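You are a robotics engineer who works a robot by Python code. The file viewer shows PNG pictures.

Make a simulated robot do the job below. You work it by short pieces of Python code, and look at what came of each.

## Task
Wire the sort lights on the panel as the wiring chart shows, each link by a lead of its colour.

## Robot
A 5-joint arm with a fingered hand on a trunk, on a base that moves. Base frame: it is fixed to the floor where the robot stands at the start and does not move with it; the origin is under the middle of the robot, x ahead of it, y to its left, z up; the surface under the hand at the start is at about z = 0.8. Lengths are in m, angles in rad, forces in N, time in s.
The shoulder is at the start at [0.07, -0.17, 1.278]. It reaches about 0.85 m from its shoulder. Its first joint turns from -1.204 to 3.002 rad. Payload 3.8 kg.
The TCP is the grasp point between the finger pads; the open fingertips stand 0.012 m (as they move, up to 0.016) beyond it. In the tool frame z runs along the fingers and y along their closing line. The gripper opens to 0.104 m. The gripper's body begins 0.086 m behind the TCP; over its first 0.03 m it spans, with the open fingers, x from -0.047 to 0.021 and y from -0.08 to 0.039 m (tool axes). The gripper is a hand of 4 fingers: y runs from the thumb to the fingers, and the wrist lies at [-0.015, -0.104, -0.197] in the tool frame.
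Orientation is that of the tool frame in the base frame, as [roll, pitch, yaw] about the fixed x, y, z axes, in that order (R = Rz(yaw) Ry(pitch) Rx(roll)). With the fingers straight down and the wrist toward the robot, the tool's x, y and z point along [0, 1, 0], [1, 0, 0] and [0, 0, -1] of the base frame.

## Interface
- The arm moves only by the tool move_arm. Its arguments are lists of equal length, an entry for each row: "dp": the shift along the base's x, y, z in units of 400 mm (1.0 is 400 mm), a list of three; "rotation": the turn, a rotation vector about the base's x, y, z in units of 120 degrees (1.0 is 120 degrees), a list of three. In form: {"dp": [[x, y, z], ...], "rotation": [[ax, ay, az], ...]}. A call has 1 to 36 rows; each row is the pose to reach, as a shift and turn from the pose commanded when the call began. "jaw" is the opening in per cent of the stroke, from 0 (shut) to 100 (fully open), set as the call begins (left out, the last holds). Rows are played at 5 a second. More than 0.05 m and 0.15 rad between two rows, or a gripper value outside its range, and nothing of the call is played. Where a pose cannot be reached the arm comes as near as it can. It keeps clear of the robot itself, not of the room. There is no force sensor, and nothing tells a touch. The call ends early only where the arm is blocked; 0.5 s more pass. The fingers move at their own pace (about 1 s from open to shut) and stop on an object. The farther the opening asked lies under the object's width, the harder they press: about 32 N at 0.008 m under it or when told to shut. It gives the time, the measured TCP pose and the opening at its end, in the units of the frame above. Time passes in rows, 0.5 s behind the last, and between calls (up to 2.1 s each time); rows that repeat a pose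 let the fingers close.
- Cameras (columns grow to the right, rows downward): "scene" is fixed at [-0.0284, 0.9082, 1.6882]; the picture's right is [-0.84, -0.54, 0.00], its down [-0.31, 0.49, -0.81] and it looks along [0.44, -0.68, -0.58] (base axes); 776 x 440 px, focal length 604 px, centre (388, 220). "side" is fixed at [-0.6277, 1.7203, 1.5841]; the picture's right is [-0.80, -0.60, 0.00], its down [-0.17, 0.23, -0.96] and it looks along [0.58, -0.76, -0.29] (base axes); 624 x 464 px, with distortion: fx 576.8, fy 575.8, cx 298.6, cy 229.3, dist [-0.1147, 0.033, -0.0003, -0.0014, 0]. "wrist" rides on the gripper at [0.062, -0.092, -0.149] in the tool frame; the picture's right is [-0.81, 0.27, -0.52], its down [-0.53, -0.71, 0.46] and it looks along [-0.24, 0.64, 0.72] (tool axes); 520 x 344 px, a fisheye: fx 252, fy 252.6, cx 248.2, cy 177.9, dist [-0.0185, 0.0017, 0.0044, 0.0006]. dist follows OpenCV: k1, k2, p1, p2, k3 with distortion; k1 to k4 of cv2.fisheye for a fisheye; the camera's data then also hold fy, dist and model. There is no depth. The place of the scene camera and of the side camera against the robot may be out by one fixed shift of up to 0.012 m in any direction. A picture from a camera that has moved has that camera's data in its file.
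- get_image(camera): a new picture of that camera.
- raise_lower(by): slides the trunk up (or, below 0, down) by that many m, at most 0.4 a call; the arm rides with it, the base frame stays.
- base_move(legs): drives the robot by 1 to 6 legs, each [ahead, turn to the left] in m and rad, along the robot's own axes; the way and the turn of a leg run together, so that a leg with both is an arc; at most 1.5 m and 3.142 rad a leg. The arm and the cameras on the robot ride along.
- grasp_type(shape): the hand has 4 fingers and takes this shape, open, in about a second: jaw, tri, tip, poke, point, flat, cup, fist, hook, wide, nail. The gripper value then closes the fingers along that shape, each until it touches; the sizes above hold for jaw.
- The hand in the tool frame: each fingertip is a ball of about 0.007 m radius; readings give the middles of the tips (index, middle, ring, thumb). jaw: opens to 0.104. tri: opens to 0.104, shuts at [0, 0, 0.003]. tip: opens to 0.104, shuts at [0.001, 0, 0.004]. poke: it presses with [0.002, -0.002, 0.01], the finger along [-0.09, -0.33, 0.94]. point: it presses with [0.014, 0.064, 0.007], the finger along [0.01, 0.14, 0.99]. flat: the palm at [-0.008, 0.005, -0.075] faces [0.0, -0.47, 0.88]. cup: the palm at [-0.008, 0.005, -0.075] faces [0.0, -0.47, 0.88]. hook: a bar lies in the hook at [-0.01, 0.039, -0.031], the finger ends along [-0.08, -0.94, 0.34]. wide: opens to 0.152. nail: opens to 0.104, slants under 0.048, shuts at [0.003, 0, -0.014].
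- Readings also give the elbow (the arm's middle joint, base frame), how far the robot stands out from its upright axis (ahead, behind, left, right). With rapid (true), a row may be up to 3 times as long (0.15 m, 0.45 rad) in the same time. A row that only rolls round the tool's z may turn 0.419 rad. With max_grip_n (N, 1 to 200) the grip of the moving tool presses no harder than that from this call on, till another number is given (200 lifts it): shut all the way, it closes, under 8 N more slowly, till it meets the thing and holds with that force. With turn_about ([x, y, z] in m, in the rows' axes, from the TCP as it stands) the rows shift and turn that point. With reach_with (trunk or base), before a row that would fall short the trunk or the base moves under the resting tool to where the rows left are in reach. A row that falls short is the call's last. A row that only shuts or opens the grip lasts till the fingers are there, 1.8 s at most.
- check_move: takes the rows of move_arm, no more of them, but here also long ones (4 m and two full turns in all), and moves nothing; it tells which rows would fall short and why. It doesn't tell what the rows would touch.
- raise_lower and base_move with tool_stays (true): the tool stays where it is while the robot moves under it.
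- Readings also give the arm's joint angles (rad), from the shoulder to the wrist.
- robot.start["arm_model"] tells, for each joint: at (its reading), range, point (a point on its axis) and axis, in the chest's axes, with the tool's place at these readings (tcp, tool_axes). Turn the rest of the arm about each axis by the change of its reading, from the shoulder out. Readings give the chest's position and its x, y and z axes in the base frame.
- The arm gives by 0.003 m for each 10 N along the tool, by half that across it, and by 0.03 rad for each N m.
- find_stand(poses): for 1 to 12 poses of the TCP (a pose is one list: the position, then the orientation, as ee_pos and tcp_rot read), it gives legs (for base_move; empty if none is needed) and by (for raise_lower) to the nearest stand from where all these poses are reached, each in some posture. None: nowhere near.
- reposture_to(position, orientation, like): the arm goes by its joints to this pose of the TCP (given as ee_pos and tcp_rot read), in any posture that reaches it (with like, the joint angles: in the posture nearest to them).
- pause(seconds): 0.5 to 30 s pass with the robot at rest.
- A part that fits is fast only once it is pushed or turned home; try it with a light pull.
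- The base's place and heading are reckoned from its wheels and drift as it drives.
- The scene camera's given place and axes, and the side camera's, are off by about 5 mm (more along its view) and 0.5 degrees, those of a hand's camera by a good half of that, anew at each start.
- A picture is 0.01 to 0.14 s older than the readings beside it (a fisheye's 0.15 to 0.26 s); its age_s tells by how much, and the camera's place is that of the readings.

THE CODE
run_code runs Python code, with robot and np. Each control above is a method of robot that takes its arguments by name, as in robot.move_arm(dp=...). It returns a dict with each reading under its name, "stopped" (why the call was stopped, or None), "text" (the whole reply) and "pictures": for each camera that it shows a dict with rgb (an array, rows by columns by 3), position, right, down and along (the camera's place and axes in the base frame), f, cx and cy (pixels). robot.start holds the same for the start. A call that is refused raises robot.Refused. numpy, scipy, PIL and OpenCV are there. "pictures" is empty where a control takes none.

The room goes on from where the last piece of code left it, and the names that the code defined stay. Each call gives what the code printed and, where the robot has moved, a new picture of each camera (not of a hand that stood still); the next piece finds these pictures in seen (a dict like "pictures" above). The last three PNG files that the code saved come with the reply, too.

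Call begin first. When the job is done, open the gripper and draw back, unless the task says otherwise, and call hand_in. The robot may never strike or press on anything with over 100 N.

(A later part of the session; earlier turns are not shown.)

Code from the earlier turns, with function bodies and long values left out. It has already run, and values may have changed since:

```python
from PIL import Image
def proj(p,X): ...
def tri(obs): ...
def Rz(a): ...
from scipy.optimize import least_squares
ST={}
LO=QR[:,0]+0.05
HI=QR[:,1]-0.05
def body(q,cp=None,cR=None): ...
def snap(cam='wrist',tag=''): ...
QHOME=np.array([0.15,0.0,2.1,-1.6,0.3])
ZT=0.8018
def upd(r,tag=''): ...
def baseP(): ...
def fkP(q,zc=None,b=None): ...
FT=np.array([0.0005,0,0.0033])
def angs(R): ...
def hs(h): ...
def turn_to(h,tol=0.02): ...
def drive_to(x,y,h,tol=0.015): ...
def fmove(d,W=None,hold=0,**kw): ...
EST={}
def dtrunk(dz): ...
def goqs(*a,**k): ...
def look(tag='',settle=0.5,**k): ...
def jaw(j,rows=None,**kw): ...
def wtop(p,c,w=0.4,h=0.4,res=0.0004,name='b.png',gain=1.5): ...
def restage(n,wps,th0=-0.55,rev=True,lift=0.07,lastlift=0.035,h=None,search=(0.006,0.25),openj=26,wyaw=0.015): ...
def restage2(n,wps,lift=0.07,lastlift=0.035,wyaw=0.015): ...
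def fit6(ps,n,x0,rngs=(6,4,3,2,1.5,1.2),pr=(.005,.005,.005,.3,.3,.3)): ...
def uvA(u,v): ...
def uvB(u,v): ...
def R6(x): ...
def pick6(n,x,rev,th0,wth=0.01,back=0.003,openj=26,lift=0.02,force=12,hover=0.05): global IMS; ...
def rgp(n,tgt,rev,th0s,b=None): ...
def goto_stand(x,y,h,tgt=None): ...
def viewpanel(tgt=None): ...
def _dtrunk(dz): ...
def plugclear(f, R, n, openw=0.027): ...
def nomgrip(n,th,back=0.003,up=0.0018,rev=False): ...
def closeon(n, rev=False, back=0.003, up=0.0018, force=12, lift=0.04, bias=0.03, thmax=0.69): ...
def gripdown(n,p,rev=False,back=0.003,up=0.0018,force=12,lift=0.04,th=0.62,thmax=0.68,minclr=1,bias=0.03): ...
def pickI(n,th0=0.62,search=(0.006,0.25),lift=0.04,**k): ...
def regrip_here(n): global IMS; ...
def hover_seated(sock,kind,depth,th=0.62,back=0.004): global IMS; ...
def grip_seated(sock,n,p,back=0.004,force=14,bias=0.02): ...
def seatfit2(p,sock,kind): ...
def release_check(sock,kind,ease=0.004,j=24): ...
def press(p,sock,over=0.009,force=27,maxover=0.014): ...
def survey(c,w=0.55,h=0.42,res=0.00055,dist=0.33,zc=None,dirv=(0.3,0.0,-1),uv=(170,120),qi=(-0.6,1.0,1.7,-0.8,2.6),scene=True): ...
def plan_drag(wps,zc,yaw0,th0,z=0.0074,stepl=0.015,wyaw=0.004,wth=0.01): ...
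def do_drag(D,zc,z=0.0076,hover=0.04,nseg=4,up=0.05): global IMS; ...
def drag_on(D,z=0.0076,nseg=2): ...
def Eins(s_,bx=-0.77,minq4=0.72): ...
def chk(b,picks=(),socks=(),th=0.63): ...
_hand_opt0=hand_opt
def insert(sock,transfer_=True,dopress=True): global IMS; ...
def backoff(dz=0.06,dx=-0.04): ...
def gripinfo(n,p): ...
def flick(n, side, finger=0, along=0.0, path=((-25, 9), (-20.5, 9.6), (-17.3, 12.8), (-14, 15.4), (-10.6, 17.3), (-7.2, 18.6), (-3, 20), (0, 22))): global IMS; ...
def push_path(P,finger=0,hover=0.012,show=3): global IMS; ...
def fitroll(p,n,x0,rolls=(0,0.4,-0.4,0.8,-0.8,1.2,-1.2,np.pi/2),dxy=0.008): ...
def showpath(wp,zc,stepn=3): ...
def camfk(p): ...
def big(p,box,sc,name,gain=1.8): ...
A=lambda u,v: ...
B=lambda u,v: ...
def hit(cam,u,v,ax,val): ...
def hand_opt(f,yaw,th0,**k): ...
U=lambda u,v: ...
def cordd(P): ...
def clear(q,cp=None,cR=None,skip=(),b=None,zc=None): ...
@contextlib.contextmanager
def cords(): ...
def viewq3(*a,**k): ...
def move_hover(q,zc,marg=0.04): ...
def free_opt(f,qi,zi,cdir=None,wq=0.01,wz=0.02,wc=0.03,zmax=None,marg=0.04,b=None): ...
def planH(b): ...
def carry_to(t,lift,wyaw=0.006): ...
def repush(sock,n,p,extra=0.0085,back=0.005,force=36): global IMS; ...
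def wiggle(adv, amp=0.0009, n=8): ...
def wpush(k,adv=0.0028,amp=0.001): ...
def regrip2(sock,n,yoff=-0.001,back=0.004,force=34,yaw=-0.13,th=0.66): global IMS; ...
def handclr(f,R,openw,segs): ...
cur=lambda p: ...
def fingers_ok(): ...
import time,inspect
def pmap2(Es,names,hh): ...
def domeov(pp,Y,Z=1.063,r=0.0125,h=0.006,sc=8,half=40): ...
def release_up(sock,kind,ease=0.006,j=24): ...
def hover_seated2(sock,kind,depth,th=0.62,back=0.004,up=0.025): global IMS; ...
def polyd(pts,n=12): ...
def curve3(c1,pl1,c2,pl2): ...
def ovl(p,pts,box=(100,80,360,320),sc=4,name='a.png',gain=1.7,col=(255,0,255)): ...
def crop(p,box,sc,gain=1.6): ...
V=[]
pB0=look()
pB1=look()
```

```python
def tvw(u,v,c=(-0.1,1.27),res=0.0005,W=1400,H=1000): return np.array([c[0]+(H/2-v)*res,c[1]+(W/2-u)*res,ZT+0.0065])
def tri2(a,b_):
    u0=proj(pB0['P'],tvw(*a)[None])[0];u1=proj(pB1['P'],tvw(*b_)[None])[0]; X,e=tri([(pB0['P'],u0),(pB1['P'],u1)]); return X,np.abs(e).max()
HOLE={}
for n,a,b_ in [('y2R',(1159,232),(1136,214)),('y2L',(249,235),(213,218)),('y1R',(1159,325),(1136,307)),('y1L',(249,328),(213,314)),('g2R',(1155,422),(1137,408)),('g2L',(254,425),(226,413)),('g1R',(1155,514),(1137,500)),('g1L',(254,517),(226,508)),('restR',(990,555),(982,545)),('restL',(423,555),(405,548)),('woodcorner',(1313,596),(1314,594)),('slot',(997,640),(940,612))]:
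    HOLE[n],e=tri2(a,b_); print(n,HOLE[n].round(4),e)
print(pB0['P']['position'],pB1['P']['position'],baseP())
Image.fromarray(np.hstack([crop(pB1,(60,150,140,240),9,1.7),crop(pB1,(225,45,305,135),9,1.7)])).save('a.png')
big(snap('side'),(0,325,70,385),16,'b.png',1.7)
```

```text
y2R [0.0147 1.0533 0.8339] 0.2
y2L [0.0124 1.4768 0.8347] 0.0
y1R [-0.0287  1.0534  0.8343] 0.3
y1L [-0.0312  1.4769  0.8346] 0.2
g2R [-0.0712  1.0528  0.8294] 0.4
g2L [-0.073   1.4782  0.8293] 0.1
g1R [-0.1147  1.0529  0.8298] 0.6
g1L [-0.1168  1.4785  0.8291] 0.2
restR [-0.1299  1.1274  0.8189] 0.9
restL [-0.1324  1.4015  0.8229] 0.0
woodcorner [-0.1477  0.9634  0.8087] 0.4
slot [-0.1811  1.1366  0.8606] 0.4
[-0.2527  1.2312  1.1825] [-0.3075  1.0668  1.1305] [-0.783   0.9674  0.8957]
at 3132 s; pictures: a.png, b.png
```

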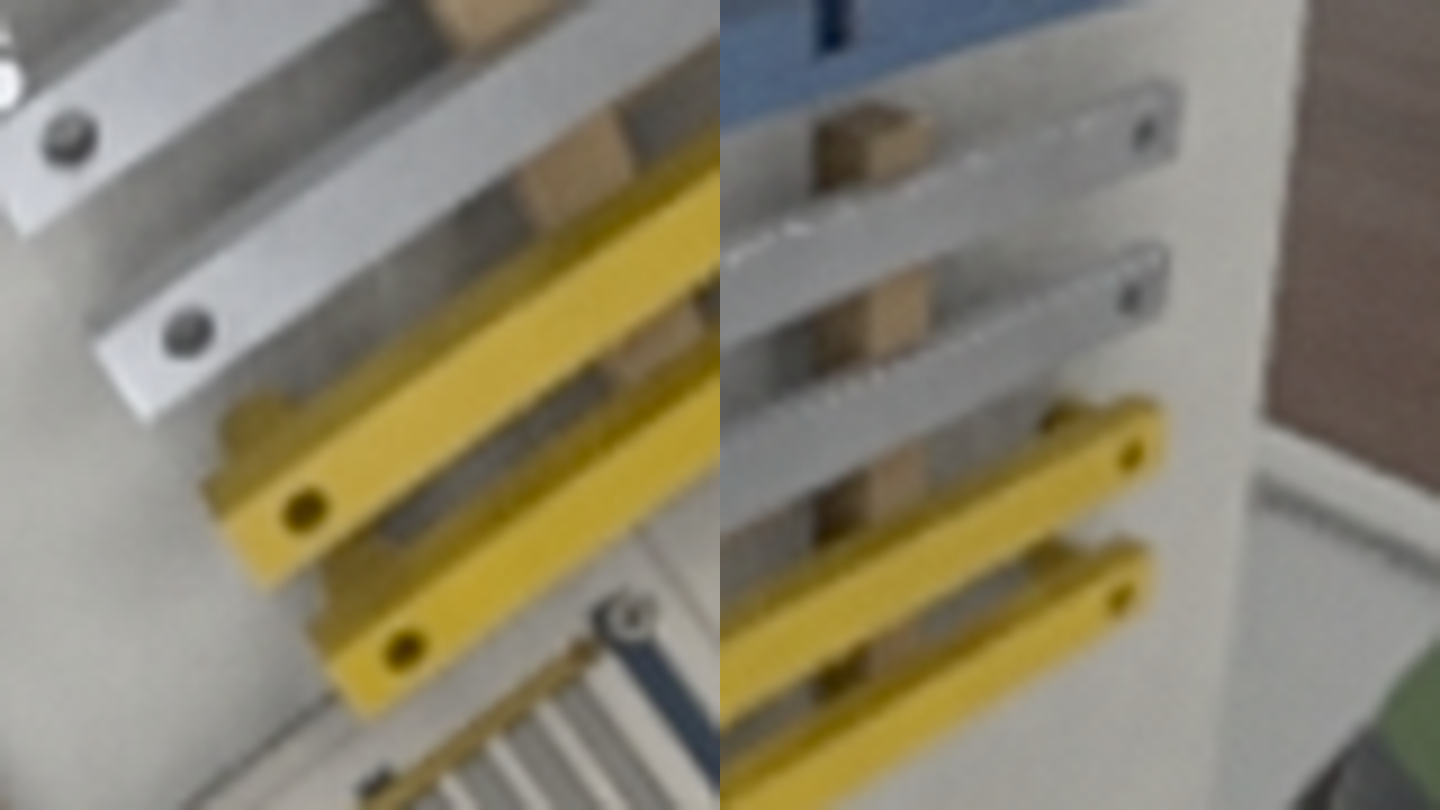

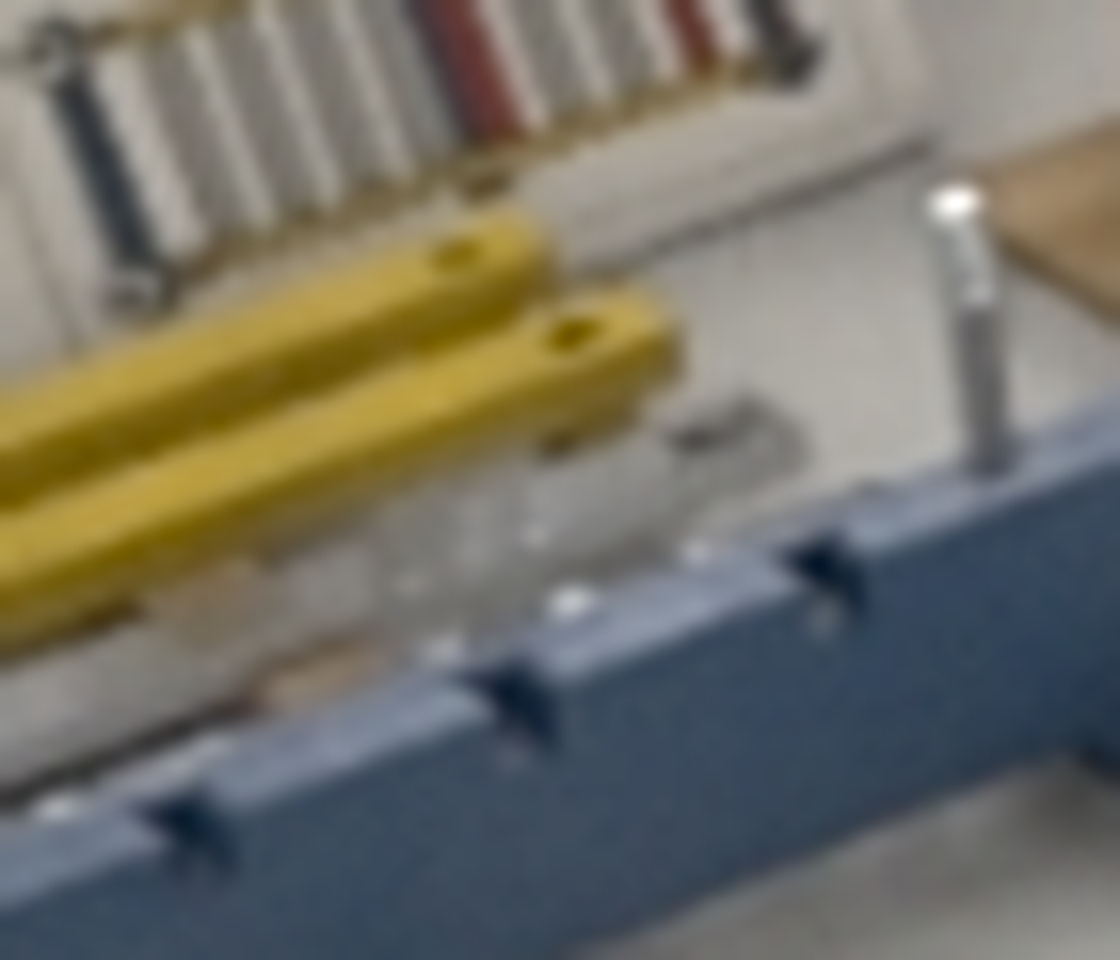

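```python
def dbox(P,lo,hi):
    lo=np.array(lo);hi=np.array(hi); d=np.maximum(lo-P,P-hi); return np.linalg.norm(np.maximum(d,0),axis=-1)+np.minimum(d.max(-1),0)
GY=[0.318,-0.124]
def dgus(P,y):
    n=np.array([0.245,0.148])/np.hypot(0.245,0.148); a=np.maximum((P[:,0]-0.20)*n[0]+(P[:,2]-ZT)*n[1],0.052-P[:,0]); a=np.maximum(a,P[:,2]-1.047); b_=abs(P[:,1]-y)-0.006
    return np.hypot(np.maximum(a,0),np.maximum(b_,0))+np.minimum(np.maximum(a,b_),0)
ON=['board','lamps','plugs','sill','wall','gusL','gusR']
def denv(P):
    return np.stack([dbox(P,[0.04,-0.6,0],[0.052,0.43,1.128]),dbox(P,[0,-0.24,0.8],[0.04,0.42,1.112]),dbox(P,[-0.09,-0.24,0.8],[0,0.3,1.03]),dbox(P,[0.168,-0.135,1.164],[0.4,0.945,1.188]),0.255-P[:,0],dgus(P,GY[0]),dgus(P,GY[1])])
HJ=[((0.062,-0.092,-0.155),0.028,'cam'),((0.03,-0.09,-0.16),0.02,'camarm'),((-0.012,-0.035,-0.115),0.038,'palm'),((-0.012,-0.062,-0.145),0.04,'palm0'),((0,-0.043,-0.05),0.022,'thumb'),((0,-0.025,-0.015),0.012,'thumb2'),((0,-0.05,-0.085),0.027,'thumb3')]
for x_ in (0.008,-0.012,-0.033):
    HJ+=[((x_*0.85,0.018,0.003),0.008,'ftip'),((x_,0.036,-0.028),0.011,'pip'),((x_,0.026,-0.075),0.016,'knuckle'),((x_,0.003,-0.1),0.016,'back')]
HJc=np.array([a for a,_,_ in HJ]);HJr=np.array([a for _,a,_ in HJ]);HJn=[a for _,_,a in HJ]
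def rspheres(q,zc,b,H=None):
    Hc,Hr,Hn=H or (HJc,HJr,HJn)
    P,rad,nm=body(q,np.array([b[0],b[1],zc]),Rz(b[2])); p_,R=fkP(q,zc,b)
    fo=np.array([P[1]+(P[4]-P[1])*t for t in np.linspace(0.1,1,8)])
    return np.vstack([P[:2],fo,P[5:6],p_+Hc@R.T]),np.r_[rad[:2],np.full(8,0.05),0.045,Hr],['upper']*2+['fore']*8+['flange']+list(Hn),p_,R
BAR=dict(L=0.39,len=0.452,u=np.array([-1.,0,0]),o=np.array([0,0,0.003]))
def barpts(p_,R,n=16,B=None):
    B=B or BAR; s_=np.linspace(B['L']-B['len']+0.01,B['L']-0.008,n); return p_+(B['o']+s_[:,None]*B['u'])@R.T
def bartip(p_,R,B=None):
    B=B or BAR; return p_+R@(B['o']+B['L']*B['u'])
def barclr(q,zc,b,B=None):
    P,rad,nm,p_,R=rspheres(q,zc,b); D=denv(P)-rad; i,j=np.unravel_index(D.argmin(),D.shape); Db=denv(barpts(p_,R,40,B))-0.011; k,l=np.unravel_index(Db.argmin(),Db.shape)
    return '%s-%s %.0f | bar-%s %.0f'%(nm[j],ON[i],D.min()*1000,ON[k],Db.min()*1000)
def bar_opt(t,b,x0,B=None,marg=0.025,freeb=False,wq=0.002,trail=None):
    def F(x):
        bb=np.array([b[0],x[6],x[7]]) if freeb else b
        P,rad,nm,p_,R=rspheres(x[:5],x[5],bb); D=(denv(P)-rad); Db=denv(barpts(p_,R,B=B))-0.011
        u=R@(B or BAR)['u']
        return np.r_[3*(bartip(p_,R,B)-t),np.minimum(D.min(0)-marg,0),np.minimum(Db.min(0)-0.008,0),wq*(x[:6]-x0[:6]),0 if trail is None else 0.05*(u[1]+trail)]
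    lo=np.r_[LO,1.1];hi=np.r_[HI,1.48]; lo[2]=max(lo[2],0.35)
    if freeb: lo=np.r_[lo,-0.3,-0.3];hi=np.r_[hi,1.0,2.0]; x0=np.r_[x0[:6],b[1],b[2]]
    o=least_squares(F,np.clip(x0,lo+1e-4,hi-1e-4),bounds=(lo,hi),max_nfev=80); return o.x,o.cost
def bshow(x,b,B=None,t=None):
    bb=np.array([b[0],x[6],x[7]]) if len(x)>6 else b; p_,R=fkP(x[:5],x[5],bb)
    return 'b %s q %s zc %.3f tip %s pinch %s u %s z %s %s'%(np.round(bb,2),x[:5].round(2),x[5],bartip(p_,R,B).round(3),p_.round(3),(R@(B or BAR)['u']).round(2),R[:,2].round(2),barclr(x[:5],x[5],bb,B))
print(LO,HI)
rng=np.random.default_rng(0)
for L in (0.40,0.33):
  for sg in (-1,1):
    B_=dict(BAR,L=L,u=np.array([sg*1.,0,0])); res=[]
    for k in range(14):
        x0=np.r_[rng.uniform([0,-0.1,0.4,-1.8,-2.9],[1.4,1.4,1.6,0.8,2.9]),1.4]; b=np.array([-0.72,rng.uniform(0,0.6),rng.uniform(0.3,1.6)])
        x,c_=bar_opt(np.array([0.22,0.2,ZT+0.003]),b,x0,B_,freeb=True,wq=1e-4); res.append((c_,x,b))
    res.sort(key=lambda a:a[0]); print('L',L,'sign',sg)
    for c_,x,b in res[:4]: print('  %.1e'%c_,bshow(x,b,B_))
```

```text
[-1.1019 -0.13    0.4    -1.9571 -2.952 ] [2.9171 1.4    2.4633 1.9571 2.952 ]
L 0.4 sign -1
  1.4e-04 b [-0.72  0.36  1.33] q [ 0.07  1.4   0.4  -1.61 -2.78] zc 1.294 tip [0.219 0.2   0.807] pinch [0.134 0.143 1.193] u [ 0.21  0.15 -0.97] z [ 0.68 -0.73  0.03] knuckle-board 15 | bar-sill 14
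  1.5e-04 b [-0.72  0.49  0.91] q [ 0.49  0.59  0.59 -1.76 -0.63] zc 1.260 tip [0.22  0.2   0.805] pinch [-0.136  0.378  0.765] u [ 0.89 -0.44  0.1 ] z [-0.42 -0.89 -0.15] back-lamps 58 | bar-board -15
  1.5e-04 b [-0.72  0.12  1.25] q [-0.31  0.61  1.05  0.2   0.24] zc 1.283 tip [0.22  0.2   0.805] pinch [-0.138  0.3    0.658] u [ 0.89 -0.25  0.37] z [ 0.43  0.2  -0.88] knuckle-plugs 57 | bar-board -15
  1.5e-04 b [-0.72  0.11  1.02] q [0.05 0.42 0.81 1.06 0.34] zc 1.228 tip [0.22  0.2   0.805] pinch [-0.138  0.373  0.766] u [ 0.89 -0.44  0.1 ] z [ 0.45  0.84 -0.32] knuckle-plugs 35 | bar-board -15
L 0.4 sign 1
  1.9e-09 b [-0.72  0.42  0.65] q [ 0.41  0.34  0.99 -0.01 -2.27] zc 1.372 tip [0.22  0.2   0.805] pinch [0.093 0.519 1.011] u [ 0.31 -0.8  -0.52] z [0.92 0.1  0.39] cam-lamps 25 | bar-gusL 8
  2.0e-07 b [-0.72  0.32  1.32] q [ 0.19  1.4   0.4  -1.65  0.52] zc 1.321 tip [0.22  0.2   0.805] pinch [0.067 0.108 1.163] u [ 0.39  0.24 -0.89] z [-0.5  -0.76 -0.42] thumb2-board 25 | bar-board 14
  6.7e-05 b [-0.72  0.62  0.4 ] q [ 0.51  1.15  1.17 -0.06 -0.51] zc 1.179 tip [0.219 0.2   0.806] pinch [0.106 0.174 1.189] u [ 0.28  0.07 -0.96] z [ 0.76 -0.63  0.17] thumb3-board 18 | bar-wall 27
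  7.8e-05 b [-0.72  0.31  0.38] q [ 0.6   0.5   1.55 -0.33 -1.17] zc 1.240 tip [0.219 0.2   0.807] pinch [0.105 0.188 1.19 ] u [ 0.28  0.03 -0.96] z [ 0.87 -0.43  0.24] thumb3-board 18 | bar-wall 27
L 0.33 sign -1
  1.5e-04 b [-0.72  0.37  1.23] q [-0.48  0.84  0.97 -1.37 -0.45] zc 1.185 tip [0.22  0.2   0.805] pinch [-0.075  0.093  0.704] u [0.89 0.33 0.3 ] z [ 0.27 -0.93  0.24] fore-plugs 25 | bar-board -15
  1.5e-04 b [-0.72  0.55  1.17] q [-0.52  0.85  0.51 -0.83 -0.42] zc 1.170 tip [0.22  0.2   0.805] pinch [-0.075  0.1    0.697] u [0.89 0.31 0.32] z [ 0.25 -0.94  0.22] fore-plugs 25 | bar-board -15
  1.5e-04 b [-0.72  0.68  0.86] q [-0.4   1.02  0.59 -0.75 -0.63] zc 1.101 tip [0.22  0.2   0.805] pinch [-0.075  0.114  0.685] u [0.89 0.27 0.36] z [ 0.22 -0.96  0.17] fore-plugs 25 | bar-board -15
  1.5e-04 b [-0.72 -0.05  1.3 ] q [-0.08  0.73  0.91  0.6   0.33] zc 1.162 tip [0.22  0.2   0.805] pinch [-0.076  0.275  0.68 ] u [ 0.89 -0.23  0.39] z [ 0.44  0.62 -0.65] back-plugs 25 | bar-board -15
L 0.33 sign 1
  1.5e-04 b [-0.72  0.23  1.43] q [ 0.07  0.67  0.47 -1.51  2.9 ] zc 1.244 tip [0.22  0.2   0.805] pinch [-0.076  0.213  0.659] u [ 0.89 -0.04  0.45] z [ 0.4  -0.39 -0.83] palm0-plugs 29 | bar-board -15
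  1.9e-04 b [-0.72  0.17  1.28] q [ 0.56  1.37  0.4  -1.43  0.37] zc 1.239 tip [0.22  0.2   0.806] pinch [ 0.118 -0.     1.048] u [ 0.31  0.61 -0.73] z [-0.32 -0.65 -0.69] flange-board 14 | bar-board 20
  2.2e-04 b [-0.72  0.58  0.48] q [ 0.46  0.42  0.72  0.57 -2.56] zc 1.175 tip [0.219 0.2   0.805] pinch [0.092 0.498 0.867] u [ 0.38 -0.9  -0.2 ] z [0.67 0.12 0.73] cam-lamps 19 | bar-gusL -16
  2.3e-04 b [-0.72  0.51  0.47] q [ 0.29  0.72  0.42 -0.12  1.88] zc 1.134 tip [0.22  0.2   0.805] pinch [-0.009  0.099  0.59 ] u [0.69 0.3  0.66] z [ 0.6   0.27 -0.75] cam-plugs 25 | bar-board -17
at 3132 s; pictures: none, as the robot has not moved
```

```python
def bar_seed(t,u0,b,x0,B):
    def F(x):
        p_,R=fkP(x[:5],x[5],np.array([b[0],x[6],x[7]])); return np.r_[bartip(p_,R,B)-t,0.5*(R@B['u']-u0),0.002*(x[:6]-x0[:6])]
    lo=np.r_[LO,1.1,-0.3,-0.3];hi=np.r_[HI,1.48,1.0,2.0]
    o=least_squares(F,np.clip(np.r_[x0[:6],b[1],b[2]],lo+1e-4,hi-1e-4),bounds=(lo,hi),max_nfev=40); return o.x,o.cost
t0=time.time()
for L in (0.40,0.33):
  for sg in (-1,1):
    B_=dict(BAR,L=L,u=np.array([sg*1.,0,0])); res=[]; t=np.array([0.22,0.2,ZT+0.003])
    for k in range(18):
        u0=np.array([0.12/L,[-0.35,0,0.35][k%3],0]); u0[2]=-np.sqrt(1-u0@u0)
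        x0=np.r_[rng.uniform([0,-0.1,0.4,-1.8,-2.9],[1.4,1.4,1.6,0.8,2.9]),1.4]; b=np.array([-0.72,rng.uniform(0,0.6),rng.uniform(0.3,1.6)])
        x,c_=bar_seed(t,u0,b,x0,B_)
        if c_>1e-3: continue
        b=np.array([b[0],x[6],x[7]]); x,c_=bar_opt(t,b,x,B_,freeb=True,wq=1e-3); res.append((c_,x,b))
    res.sort(key=lambda a:a[0]); print('L',L,'sign',sg,time.time()-t0)
    for c_,x,b in res[:5]: print('  %.1e'%c_,bshow(x,b,B_))
```

```text
L 0.4 sign -1 8.159005641937256
  1.4e-07 b [-0.72  0.54  1.62] q [-0.95  1.26  0.45 -1.42 -2.69] zc 1.193 tip [0.22  0.2   0.805] pinch [0.179 0.457 1.109] u [ 0.1  -0.64 -0.76] z [ 0.94 -0.19  0.28] back-board 25 | bar-sill 11
  6.0e-06 b [-0.72  0.05  1.37] q [-0.17  1.4   0.4   1.23  2.52] zc 1.323 tip [0.22  0.2   0.805] pinch [0.062 0.278 1.164] u [ 0.4  -0.2  -0.89] z [-0.44  0.82 -0.38] thumb-board 23 | bar-board 11
  1.4e-04 b [-0.72  0.35  1.33] q [ 0.07  1.4   0.4  -1.61 -2.78] zc 1.294 tip [0.219 0.2   0.807] pinch [0.134 0.143 1.193] u [ 0.21  0.15 -0.97] z [ 0.68 -0.73  0.03] knuckle-board 15 | bar-sill 14
  1.4e-04 b [-0.72  0.36  1.33] q [ 0.07  1.4   0.4  -1.61 -2.78] zc 1.294 tip [0.219 0.2   0.807] pinch [0.134 0.143 1.193] u [ 0.21  0.15 -0.97] z [ 0.68 -0.73  0.03] knuckle-board 15 | bar-sill 14
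  1.4e-04 b [-0.72  0.36  1.33] q [ 0.07  1.4   0.4  -1.61 -2.78] zc 1.294 tip [0.219 0.2   0.807] pinch [0.134 0.143 1.193] u [ 0.21  0.15 -0.97] z [ 0.68 -0.73  0.03] knuckle-board 15 | bar-sill 14
L 0.4 sign 1 18.461216926574707
  6.7e-05 b [-0.72  0.46  0.39] q [ 0.71  0.84  1.52 -0.51 -0.86] zc 1.138 tip [0.219 0.2   0.806] pinch [0.106 0.174 1.189] u [ 0.28  0.07 -0.96] z [ 0.76 -0.63  0.17] thumb3-board 18 | bar-wall 27
  6.7e-05 b [-0.72  0.69  0.41] q [ 0.52  1.15  0.8   0.29 -0.52] zc 1.239 tip [0.219 0.2   0.806] pinch [0.106 0.174 1.189] u [ 0.28  0.07 -0.96] z [ 0.75 -0.63  0.17] thumb3-board 18 | bar-wall 27
  6.7e-05 b [-0.72  0.41  0.16] q [ 0.99  0.29  1.39 -0.55 -1.33] zc 1.111 tip [0.219 0.2   0.806] pinch [0.106 0.174 1.189] u [ 0.28  0.07 -0.96] z [ 0.76 -0.63  0.17] thumb3-board 18 | bar-wall 27
  6.7e-05 b [-0.72  0.44  0.29] q [ 0.8   0.59  1.47 -0.5  -1.08] zc 1.151 tip [0.219 0.2   0.806] pinch [0.106 0.174 1.189] u [ 0.28  0.07 -0.96] z [ 0.76 -0.63  0.17] thumb3-board 18 | bar-wall 27
  6.7e-05 b [-0.72  0.65  0.45] q [ 0.44  1.33  1.06  0.02 -0.33] zc 1.141 tip [0.219 0.2   0.806] pinch [0.106 0.174 1.189] u [ 0.28  0.07 -0.96] z [ 0.75 -0.63  0.17] thumb3-board 18 | bar-wall 27
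L 0.33 sign -1 26.973202228546143
  2.3e-07 b [-0.72  0.51  1.52] q [-1.    1.38  0.51 -1.33 -2.82] zc 1.100 tip [0.22  0.2   0.805] pinch [0.211 0.434 1.037] u [ 0.02 -0.71 -0.71] z [ 0.97 -0.15  0.17] flange-board 25 | bar-wall 24
  9.2e-03 b [-0.72  0.17  0.29] q [0.89 0.01 0.54 0.31 1.27] zc 1.346 tip [0.211 0.2   0.817] pinch [0.129 0.279 1.127] u [ 0.24 -0.25 -0.94] z [ 0.63  0.78 -0.04] palm-lamps -42 | bar-sill 34
  9.2e-03 b [-0.72  0.18  0.32] q [0.83 0.07 0.6  0.3  1.31] zc 1.357 tip [0.211 0.2   0.817] pinch [0.129 0.279 1.127] u [ 0.24 -0.25 -0.94] z [ 0.63  0.78 -0.04] palm-lamps -42 | bar-sill 34
  9.3e-03 b [-0.72  0.37  0.52] q [0.45 0.66 1.03 0.19 1.84] zc 1.338 tip [0.211 0.2   0.817] pinch [0.128 0.282 1.126] u [ 0.24 -0.26 -0.94] z [ 0.61  0.79 -0.06] palm-lamps -41 | bar-wall 35
  9.3e-03 b [-0.72  0.19  0.36] q [0.77 0.11 0.83 0.13 1.32] zc 1.327 tip [0.211 0.2   0.817] pinch [0.129 0.285 1.125] u [ 0.24 -0.27 -0.93] z [ 0.62  0.78 -0.06] palm-lamps -41 | bar-sill 35
L 0.33 sign 1 35.39876079559326
  1.5e-07 b [-0.72  0.54  1.5 ] q [-0.88  1.4   0.4  -1.39  0.55] zc 1.100 tip [0.22  0.2   0.805] pinch [0.139 0.382 1.068] u [ 0.25 -0.54 -0.8 ] z [-0.1  -0.84  0.54] cam-board 25 | bar-wall 26
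  2.3e-07 b [-0.72  0.54  1.5 ] q [-0.88  1.4   0.4  -1.39  0.55] zc 1.100 tip [0.22  0.2   0.805] pinch [0.139 0.382 1.068] u [ 0.25 -0.54 -0.8 ] z [-0.1  -0.84  0.54] cam-board 25 | bar-wall 26
  1.9e-04 b [-0.72  0.17  1.28] q [ 0.56  1.37  0.4  -1.43  0.37] zc 1.239 tip [0.22  0.2   0.806] pinch [ 0.118 -0.     1.048] u [ 0.31  0.61 -0.73] z [-0.32 -0.65 -0.69] flange-board 14 | bar-board 20
  1.9e-04 b [-0.72  0.17  1.28] q [ 0.56  1.37  0.4  -1.43  0.37] zc 1.239 tip [0.22  0.2   0.806] pinch [ 0.118 -0.     1.048] u [ 0.31  0.61 -0.73] z [-0.32 -0.65 -0.69] flange-board 14 | bar-board 20
  1.9e-04 b [-0.72  0.17  1.28] q [ 0.56  1.37  0.4  -1.43  0.37] zc 1.239 tip [0.22  0.2   0.806] pinch [ 0.118 -0.     1.048] u [ 0.31  0.61 -0.73] z [-0.32 -0.65 -0.69] flange-board 14 | bar-board 20
at 3132 s; pictures: none, as the robot has not moved
```

```python
BAR=dict(L=0.42,len=0.452,u=np.array([1.,0,0]),o=np.array([0,0,0.002]))
WP=[(0.179,-0.005),(0.08,-0.02),(0.08,0.11),(0.215,0.28),(0.22,0.42),(0.22,0.6)]
for b in [(-0.76,0.45,0.3),(-0.78,0.4,0.5),(-0.78,0.3,0.8),(-0.76,0.1,np.pi/2)]:
    b=np.array(b); x=np.array([0.7,0.84,1.3,-0.3,-0.8,1.2]); print(b)
    for w in [WP[3]]+WP:
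        t=np.r_[w,ZT+0.003]; u0=np.array([(w[0]-0.1)/0.42,0,0]); u0[2]=-np.sqrt(1-u0@u0)
        def F(y): 
            p_,R=fkP(y[:5],y[5],b); return np.r_[bartip(p_,R)-t,0.5*(R@BAR['u']-u0),0.004*(y-x)]
        y=least_squares(F,np.clip(x,np.r_[LO,1.1]+1e-4,np.r_[HI,1.48]-1e-4),bounds=(np.r_[LO,1.1],np.r_[HI,1.48])).x
        x,c_=bar_opt(t,b,y,wq=0.004,marg=0.03,trail=0.08); print('  ',bshow(x,b)[19:])
```

```text
[-0.76  0.45  0.3 ]
    ] q [ 0.73  0.33  1.33 -0.23 -1.43] zc 1.261 tip [0.215 0.28  0.805] pinch [0.092 0.314 1.205] u [ 0.29 -0.08 -0.95] z [ 0.83 -0.48  0.29] back-board 33 | bar-gusL 24
    ] q [ 0.89  0.75  1.04 -0.28 -1.15] zc 1.216 tip [ 0.179 -0.005  0.805] pinch [0.097 0.03  1.215] u [ 0.19 -0.08 -0.98] z [ 0.62 -0.76  0.18] cam-lamps 30 | bar-sill 48
    ] q [ 0.89  0.7   0.87 -0.36 -1.25] zc 1.329 tip [ 0.08  -0.02   0.805] pinch [0.107 0.015 1.222] u [-0.07 -0.08 -0.99] z [ 0.59 -0.81  0.02] pip-sill 43 | bar-board 18
    ] q [ 0.65  0.56  1.11 -0.32 -1.22] zc 1.409 tip [0.08  0.11  0.805] pinch [0.097 0.144 1.223] u [-0.04 -0.08 -1.  ] z [ 0.75 -0.66  0.02] ftip-sill 55 | bar-board 17
    ] q [ 0.7   0.33  1.29 -0.16 -1.43] zc 1.287 tip [0.215 0.28  0.805] pinch [0.092 0.314 1.205] u [ 0.29 -0.08 -0.95] z [ 0.83 -0.47  0.29] back-board 33 | bar-gusL 24
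    ] q [ 0.8   0.07  1.2  -0.16 -1.67] zc 1.276 tip [0.22  0.42  0.805] pinch [0.094 0.454 1.204] u [ 0.3  -0.08 -0.95] z [ 0.87 -0.38  0.3 ] cam-lamps 31 | bar-wall 26
    ] q [ 1.39 -0.13  0.59 -0.23 -1.72] zc 1.127 tip [0.22  0.6   0.805] pinch [0.128 0.617 1.214] u [ 0.22 -0.04 -0.98] z [ 0.95 -0.23  0.22] ftip-sill 30 | bar-sill 16
[-0.78  0.4   0.5 ]
    ] q [ 0.63  0.6   1.4  -0.24 -1.23] zc 1.250 tip [0.215 0.28  0.805] pinch [0.086 0.314 1.203] u [ 0.3  -0.08 -0.95] z [ 0.87 -0.38  0.31] knuckle-board 30 | bar-gusL 24
    ] q [ 0.8   1.    1.13 -0.4  -0.97] zc 1.172 tip [ 0.179 -0.005  0.805] pinch [0.099 0.03  1.216] u [ 0.19 -0.08 -0.98] z [ 0.65 -0.74  0.18] cam-lamps 30 | bar-sill 46
    ] q [ 0.72  0.95  1.04 -0.51 -1.01] zc 1.293 tip [ 0.08  -0.02   0.805] pinch [0.105 0.015 1.223] u [-0.06 -0.08 -0.99] z [ 0.61 -0.79  0.03] pip-sill 46 | bar-board 17
    ] q [ 0.59  0.83  1.32 -0.57 -0.99] zc 1.324 tip [0.08  0.11  0.805] pinch [0.095 0.144 1.223] u [-0.04 -0.08 -1.  ] z [ 0.75 -0.66  0.02] ftip-sill 57 | bar-board 17
    ] q [ 0.69  0.59  1.42 -0.32 -1.25] zc 1.219 tip [0.215 0.28  0.805] pinch [0.087 0.314 1.203] u [ 0.3  -0.08 -0.95] z [ 0.86 -0.41  0.31] knuckle-board 30 | bar-gusL 24
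    ] q [ 0.81  0.29  1.28 -0.26 -1.54] zc 1.237 tip [0.22  0.42  0.805] pinch [0.089 0.453 1.203] u [ 0.31 -0.08 -0.95] z [ 0.9  -0.31  0.32] cam-lamps 32 | bar-wall 26
    ] q [ 1.09  0.    0.89 -0.17 -1.79] zc 1.197 tip [0.22  0.6   0.805] pinch [0.086 0.633 1.201] u [ 0.32 -0.08 -0.95] z [ 0.93 -0.16  0.32] ftip-sill 67 | bar-wall 27
[-0.78  0.3   0.8 ]
    ] q [ 0.56  1.04  1.58 -0.5  -0.89] zc 1.145 tip [0.215 0.28  0.805] pinch [0.086 0.313 1.203] u [ 0.3  -0.08 -0.95] z [ 0.9  -0.29  0.31] knuckle-board 30 | bar-gusL 24
    ] q [ 0.49  1.4   1.36 -0.69 -0.71] zc 1.100 tip [ 0.178 -0.005  0.805] pinch [0.115 0.095 1.208] u [ 0.15 -0.23 -0.96] z [ 0.7  -0.66  0.27] cam-lamps 21 | bar-sill 33
    ] q [ 0.52  1.36  1.25 -0.96 -0.66] zc 1.178 tip [ 0.08  -0.02   0.805] pinch [0.106 0.015 1.223] u [-0.06 -0.08 -0.99] z [ 0.5  -0.87  0.04] pip-sill 40 | bar-board 18
    ] q [ 0.49  1.23  1.51 -1.   -0.67] zc 1.208 tip [0.08  0.11  0.805] pinch [0.096 0.145 1.223] u [-0.04 -0.08 -1.  ] z [ 0.69 -0.73  0.03] ftip-sill 55 | bar-board 17
    ] q [ 0.56  1.04  1.58 -0.51 -0.9 ] zc 1.144 tip [0.215 0.28  0.805] pinch [0.086 0.313 1.203] u [ 0.3  -0.08 -0.95] z [ 0.9  -0.3   0.31] knuckle-board 30 | bar-gusL 24
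    ] q [ 0.66  0.64  1.42 -0.32 -1.29] zc 1.224 tip [0.22  0.42  0.805] pinch [0.08  0.453 1.199] u [ 0.33 -0.08 -0.94] z [ 0.93 -0.15  0.34] cam-lamps 31 | bar-wall 27
    ] q [ 1.03  0.26  0.93 -0.17 -1.69] zc 1.215 tip [0.22  0.6   0.805] pinch [0.081 0.633 1.2  ] u [ 0.33 -0.08 -0.94] z [ 0.94 -0.05  0.33] ftip-sill 73 | bar-wall 27
[-0.76    0.1     1.5708]
   7] q [ 1.34  1.4   0.62 -0.59 -1.41] zc 1.100 tip [0.213 0.281 0.81 ] pinch [0.211 0.309 1.229] u [ 0.   -0.07 -1.  ] z [ 0.89 -0.45  0.03] cam-board 13 | bar-sill -20
   7] q [ 2.92  1.4   0.97 -1.43 -2.95] zc 1.100 tip [ 0.176 -0.001  0.823] pinch [0.139 0.022 1.241] u [ 0.08 -0.05 -1.  ] z [ 0.98 -0.15  0.09] cam-lamps 33 | bar-sill 10
   7] q [ 2.92  1.4   1.25 -1.89 -2.95] zc 1.100 tip [ 0.081 -0.018  0.81 ] pinch [0.056 0.012 1.228] u [ 0.06 -0.07 -1.  ] z [1.   0.02 0.05] pip-board 78 | bar-board 0
   7] q [ 2.88  1.38  0.84 -1.78 -2.83] zc 1.100 tip [0.08  0.11  0.805] pinch [0.105 0.143 1.223] u [-0.06 -0.08 -0.99] z [ 0.95  0.3  -0.09] cam-lamps 42 | bar-board 18
   7] q [ 2.92  1.4   0.4  -0.78 -2.56] zc 1.100 tip [0.207 0.272 0.82 ] pinch [0.227 0.145 1.22 ] u [-0.05  0.3  -0.95] z [ 0.97 -0.21 -0.12] cam-board -2 | bar-sill -22
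   7] q [ 0.49  1.4   1.16 -0.6  -0.92] zc 1.100 tip [0.22  0.42  0.805] pinch [0.088 0.538 1.186] u [ 0.31 -0.28 -0.91] z [ 0.94 -0.05  0.34] cam-lamps 28 | bar-wall 27
   7] q [ 0.66  1.13  0.9  -0.13 -1.08] zc 1.195 tip [0.22  0.6   0.805] pinch [0.069 0.633 1.195] u [ 0.35 -0.08 -0.93] z [0.92 0.18 0.34] cam-lamps 69 | bar-wall 27
at 3132 s; pictures: none, as the robot has not moved
```

```python
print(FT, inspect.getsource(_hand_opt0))
fB=np.array([-0.0289,1.0535+0.018,0.8285])
for b in [baseP(),np.array([-0.783,0.967,0.7]),np.array([-0.783,0.967,0.5]),np.array([-0.783,0.967,1.1])]:
    h=hand_opt(fB,np.pi/2+0.006,0.0,wth=0.05,wroll=0.05,b=b,zmax=1.40); print(b.round(2),hs(h))
```

```text
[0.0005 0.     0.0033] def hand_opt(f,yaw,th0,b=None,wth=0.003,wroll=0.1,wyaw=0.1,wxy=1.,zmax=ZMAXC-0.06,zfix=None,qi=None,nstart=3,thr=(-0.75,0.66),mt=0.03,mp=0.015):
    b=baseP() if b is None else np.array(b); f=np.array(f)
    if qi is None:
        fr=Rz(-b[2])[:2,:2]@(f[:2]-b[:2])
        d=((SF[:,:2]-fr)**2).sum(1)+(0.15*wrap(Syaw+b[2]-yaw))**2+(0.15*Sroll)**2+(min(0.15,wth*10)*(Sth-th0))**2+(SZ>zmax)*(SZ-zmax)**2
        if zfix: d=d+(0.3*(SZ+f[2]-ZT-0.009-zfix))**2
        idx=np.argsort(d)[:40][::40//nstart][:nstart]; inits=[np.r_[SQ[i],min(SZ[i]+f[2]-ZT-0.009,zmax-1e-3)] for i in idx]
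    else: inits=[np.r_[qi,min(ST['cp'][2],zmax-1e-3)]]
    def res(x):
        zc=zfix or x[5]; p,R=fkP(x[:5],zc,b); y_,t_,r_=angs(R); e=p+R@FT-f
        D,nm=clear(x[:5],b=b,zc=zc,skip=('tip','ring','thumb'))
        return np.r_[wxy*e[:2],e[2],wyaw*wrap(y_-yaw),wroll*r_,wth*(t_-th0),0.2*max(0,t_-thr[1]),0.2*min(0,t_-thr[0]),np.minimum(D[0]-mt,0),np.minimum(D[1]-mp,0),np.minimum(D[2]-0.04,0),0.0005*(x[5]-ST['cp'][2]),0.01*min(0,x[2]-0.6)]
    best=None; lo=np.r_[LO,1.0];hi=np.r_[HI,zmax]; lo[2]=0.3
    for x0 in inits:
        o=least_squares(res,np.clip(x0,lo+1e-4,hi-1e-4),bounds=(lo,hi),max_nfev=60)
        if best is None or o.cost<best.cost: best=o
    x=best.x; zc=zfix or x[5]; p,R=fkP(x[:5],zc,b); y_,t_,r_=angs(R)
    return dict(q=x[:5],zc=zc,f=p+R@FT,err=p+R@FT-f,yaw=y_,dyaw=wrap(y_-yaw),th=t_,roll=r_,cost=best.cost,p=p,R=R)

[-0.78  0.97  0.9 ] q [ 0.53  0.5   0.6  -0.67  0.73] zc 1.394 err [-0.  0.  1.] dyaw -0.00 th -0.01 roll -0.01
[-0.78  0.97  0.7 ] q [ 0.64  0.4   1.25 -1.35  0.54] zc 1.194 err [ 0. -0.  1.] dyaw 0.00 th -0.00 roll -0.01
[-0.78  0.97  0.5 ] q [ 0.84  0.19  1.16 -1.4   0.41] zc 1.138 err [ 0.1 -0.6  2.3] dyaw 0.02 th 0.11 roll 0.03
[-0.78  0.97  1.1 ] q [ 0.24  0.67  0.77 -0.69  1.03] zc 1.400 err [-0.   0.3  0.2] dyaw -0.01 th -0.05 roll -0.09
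at 3132 s; pictures: none, as the robot has not moved
```

```python
goqs([np.array(QHOME)]); turn_to(0.78,0.02); EST.clear()
upd(robot.grasp_type(shape='jaw'),'shape'); r=jaw(27,rows=4); print(r['grip_width'],r['fingertips'])
hB=hand_opt(fB,np.pi/2+0.006,0.0,wth=0.05,wroll=0.05,zmax=1.37,mt=0.01); print(hs(hB))
showpath([hB['q']],1.47,stepn=4)
```

```text
0.029 [[0.0057, 0.0215, 0.0037], [-0.0109, 0.0206, 0.0041], [-0.0268, 0.0219, -0.0001], [0.0003, -0.022, 0.0029]]
q [ 0.54  0.43  0.92 -0.96  0.64] zc 1.323 err [ 0. -0.  0.] dyaw 0.00 th 0.00 roll 0.00
[ 0.17  0.03  2.02 -1.55  0.32] [-0.306  1.217  1.088] maxX -0.244 [(0.217, 'tip'), (0.694, 'upper'), (1.604, 'upper')]
[ 0.29  0.16  1.68 -1.37  0.42] [-0.218  1.207  1.041] maxX -0.158 [(0.169, 'tip'), (0.651, 'upper'), (1.602, 'upper')]
[ 0.4   0.28  1.34 -1.19  0.52] [-0.129  1.165  1.004] maxX -0.072 [(0.132, 'tip'), (0.612, 'upper'), (1.598, 'upper')]
[ 0.51  0.4   1.   -1.    0.62] [-0.047  1.093  0.982] maxX 0.006 [(0.11, 'tip'), (0.571, 'fore'), (1.593, 'upper')]
[ 0.54  0.43  0.92 -0.96  0.64] [-0.029  1.071  0.978] maxX 0.022 [(0.107, 'tip'), (0.558, 'fore'), (1.591, 'upper')]
at 3141 s; pictures: scene, wrist, side
```

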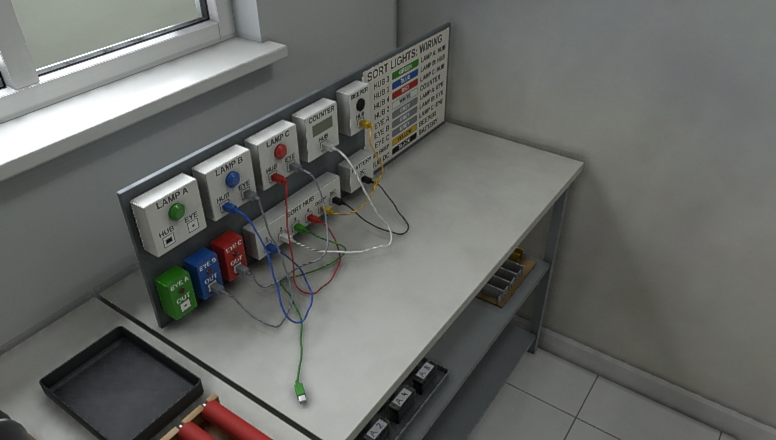

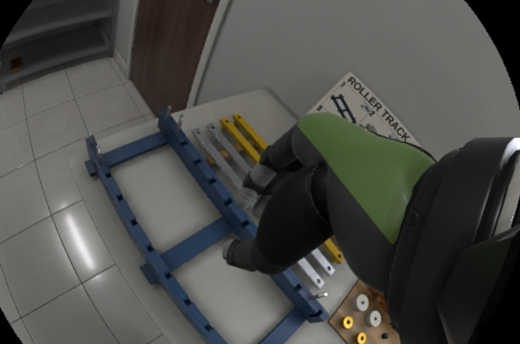

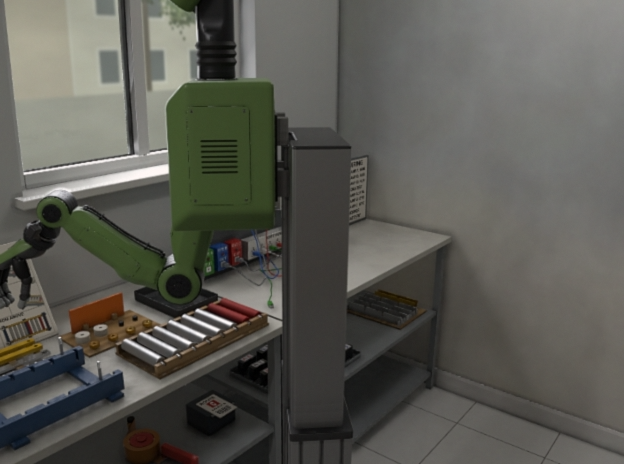

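```python
goqs([hB['q']]); dtrunk(hB['zc']+0.075-ST['cp'][2]); p=look(verbose=False)
def barmodel(names=('g1','g2','y1','y2')):
    out=[]; a=np.linspace(0,6.283,16)
    for n in names:
        A_,B_=HOLE[n+'R'],HOLE[n+'L']; d=(B_-A_)/np.linalg.norm(B_-A_); w=np.array([d[1],-d[0],0])
        for s_ in np.arange(-0.014,0.44,0.004): out+=[A_+d*s_+w*0.01,A_+d*s_-w*0.01]
        for t in np.linspace(-0.01,0.01,8): out+=[A_-d*0.014+w*t,B_+d*0.014+w*t]
        for t in a: out+=[A_+0.004*(d*np.cos(t)+w*np.sin(t)),B_+0.004*(d*np.cos(t)+w*np.sin(t))]
    return out
ovl(p,barmodel(),box=(0,0,400,344),sc=3,name='a.png'); print(p['tp']+p['tR']@FT,angs(p['tR']))
```

```text
localize: too few 0
[-0.0295  1.0708  0.903 ] (np.float64(1.5772053702280864), np.float64(0.0004651574618615225), np.float64(0.0008444533014653042))
at 3146 s; pictures: scene, wrist, side, a.png
```

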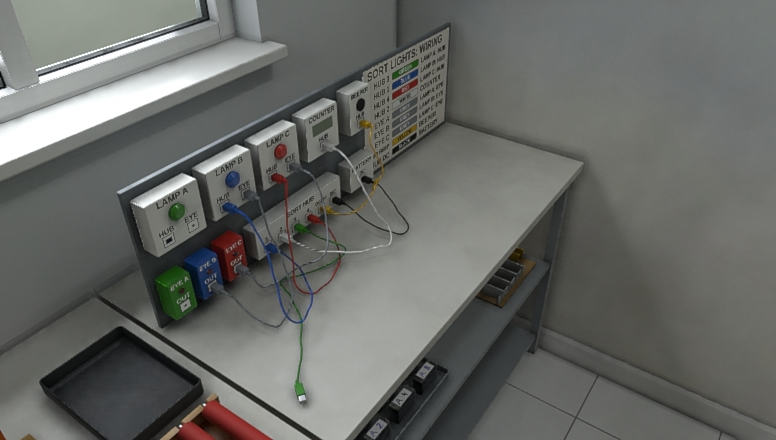

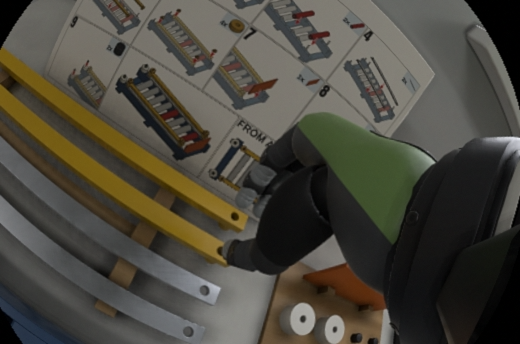

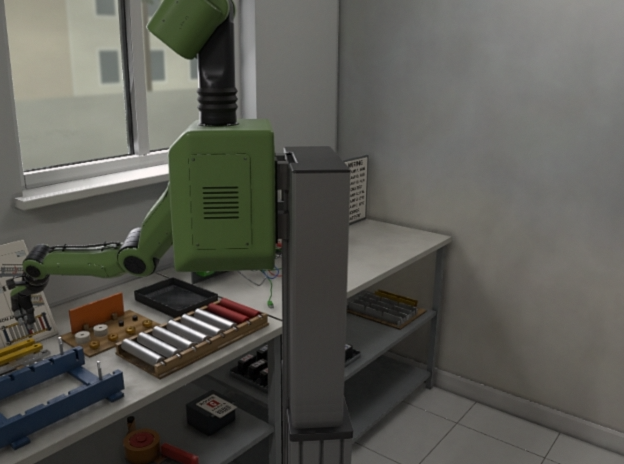

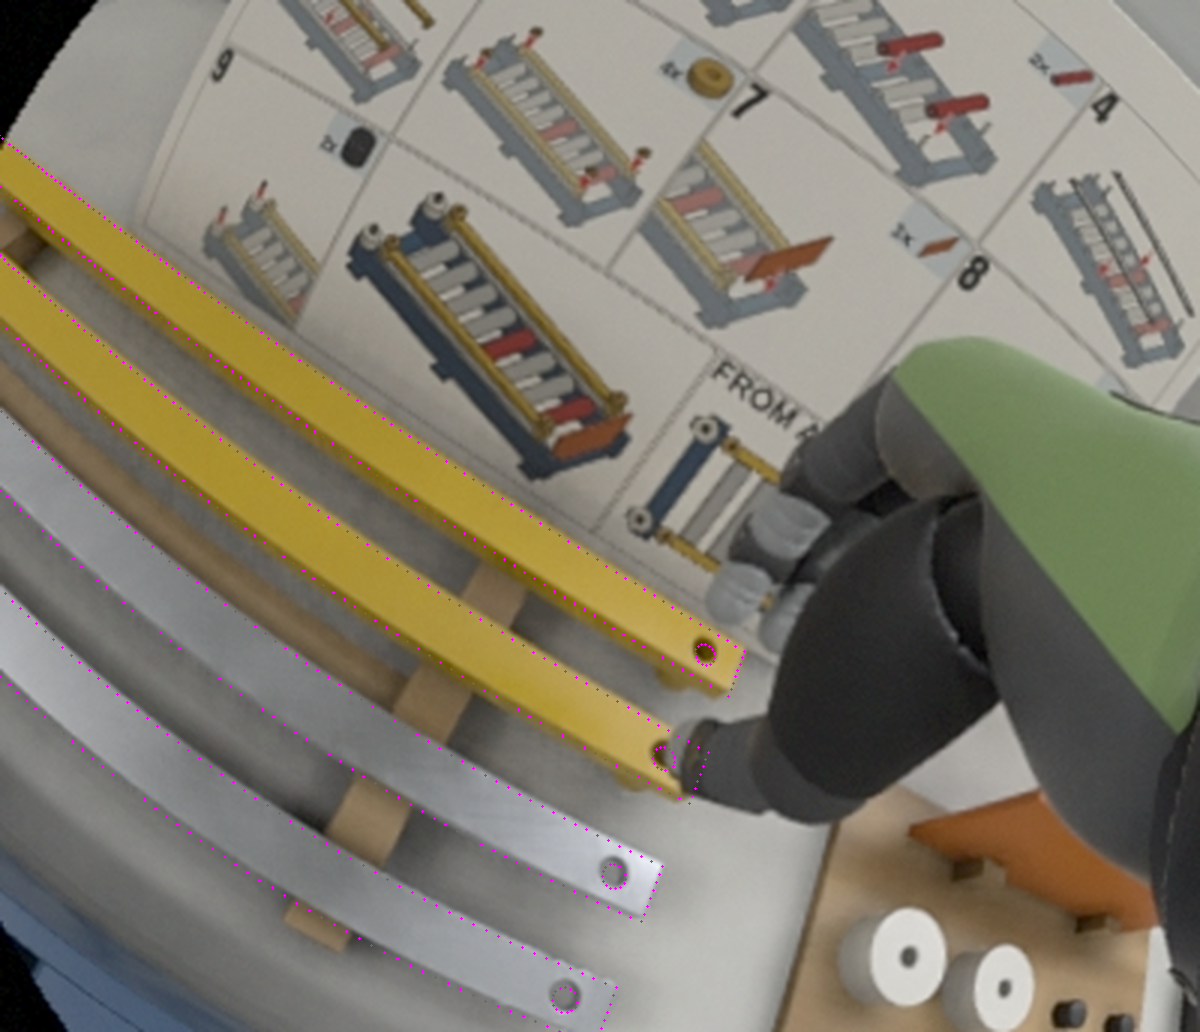

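```python
fmove([0.0005,0.002,0],W=np.eye(3)*0.05); p=look(verbose=False); f=p['tp']+p['tR']@FT
dtrunk(0.85-f[2]); p=look(verbose=False); f=p['tp']+p['tR']@FT; print(f); ovl(p,barmodel(),box=(60,100,340,344),sc=4,name='a.png')
dtrunk(0.8292-f[2]); p=look(verbose=False); f=p['tp']+p['tR']@FT; print(f,ST['r']['fingertips']); ovl(p,barmodel(),box=(60,100,340,344),sc=4,name='b.png'); pOpen=p
```

```text
localize: too few 0
localize: too few 0
[-0.029   1.073   0.8501]
localize: too few 0
[-0.0291  1.0729  0.8291] [[0.0057, 0.0215, 0.0037], [-0.0108, 0.0217, 0.0041], [-0.0268, 0.0219, -0.0001], [0.0003, -0.022, 0.0029]]
at 3151 s; pictures: scene, wrist, side, a.png, b.png
```

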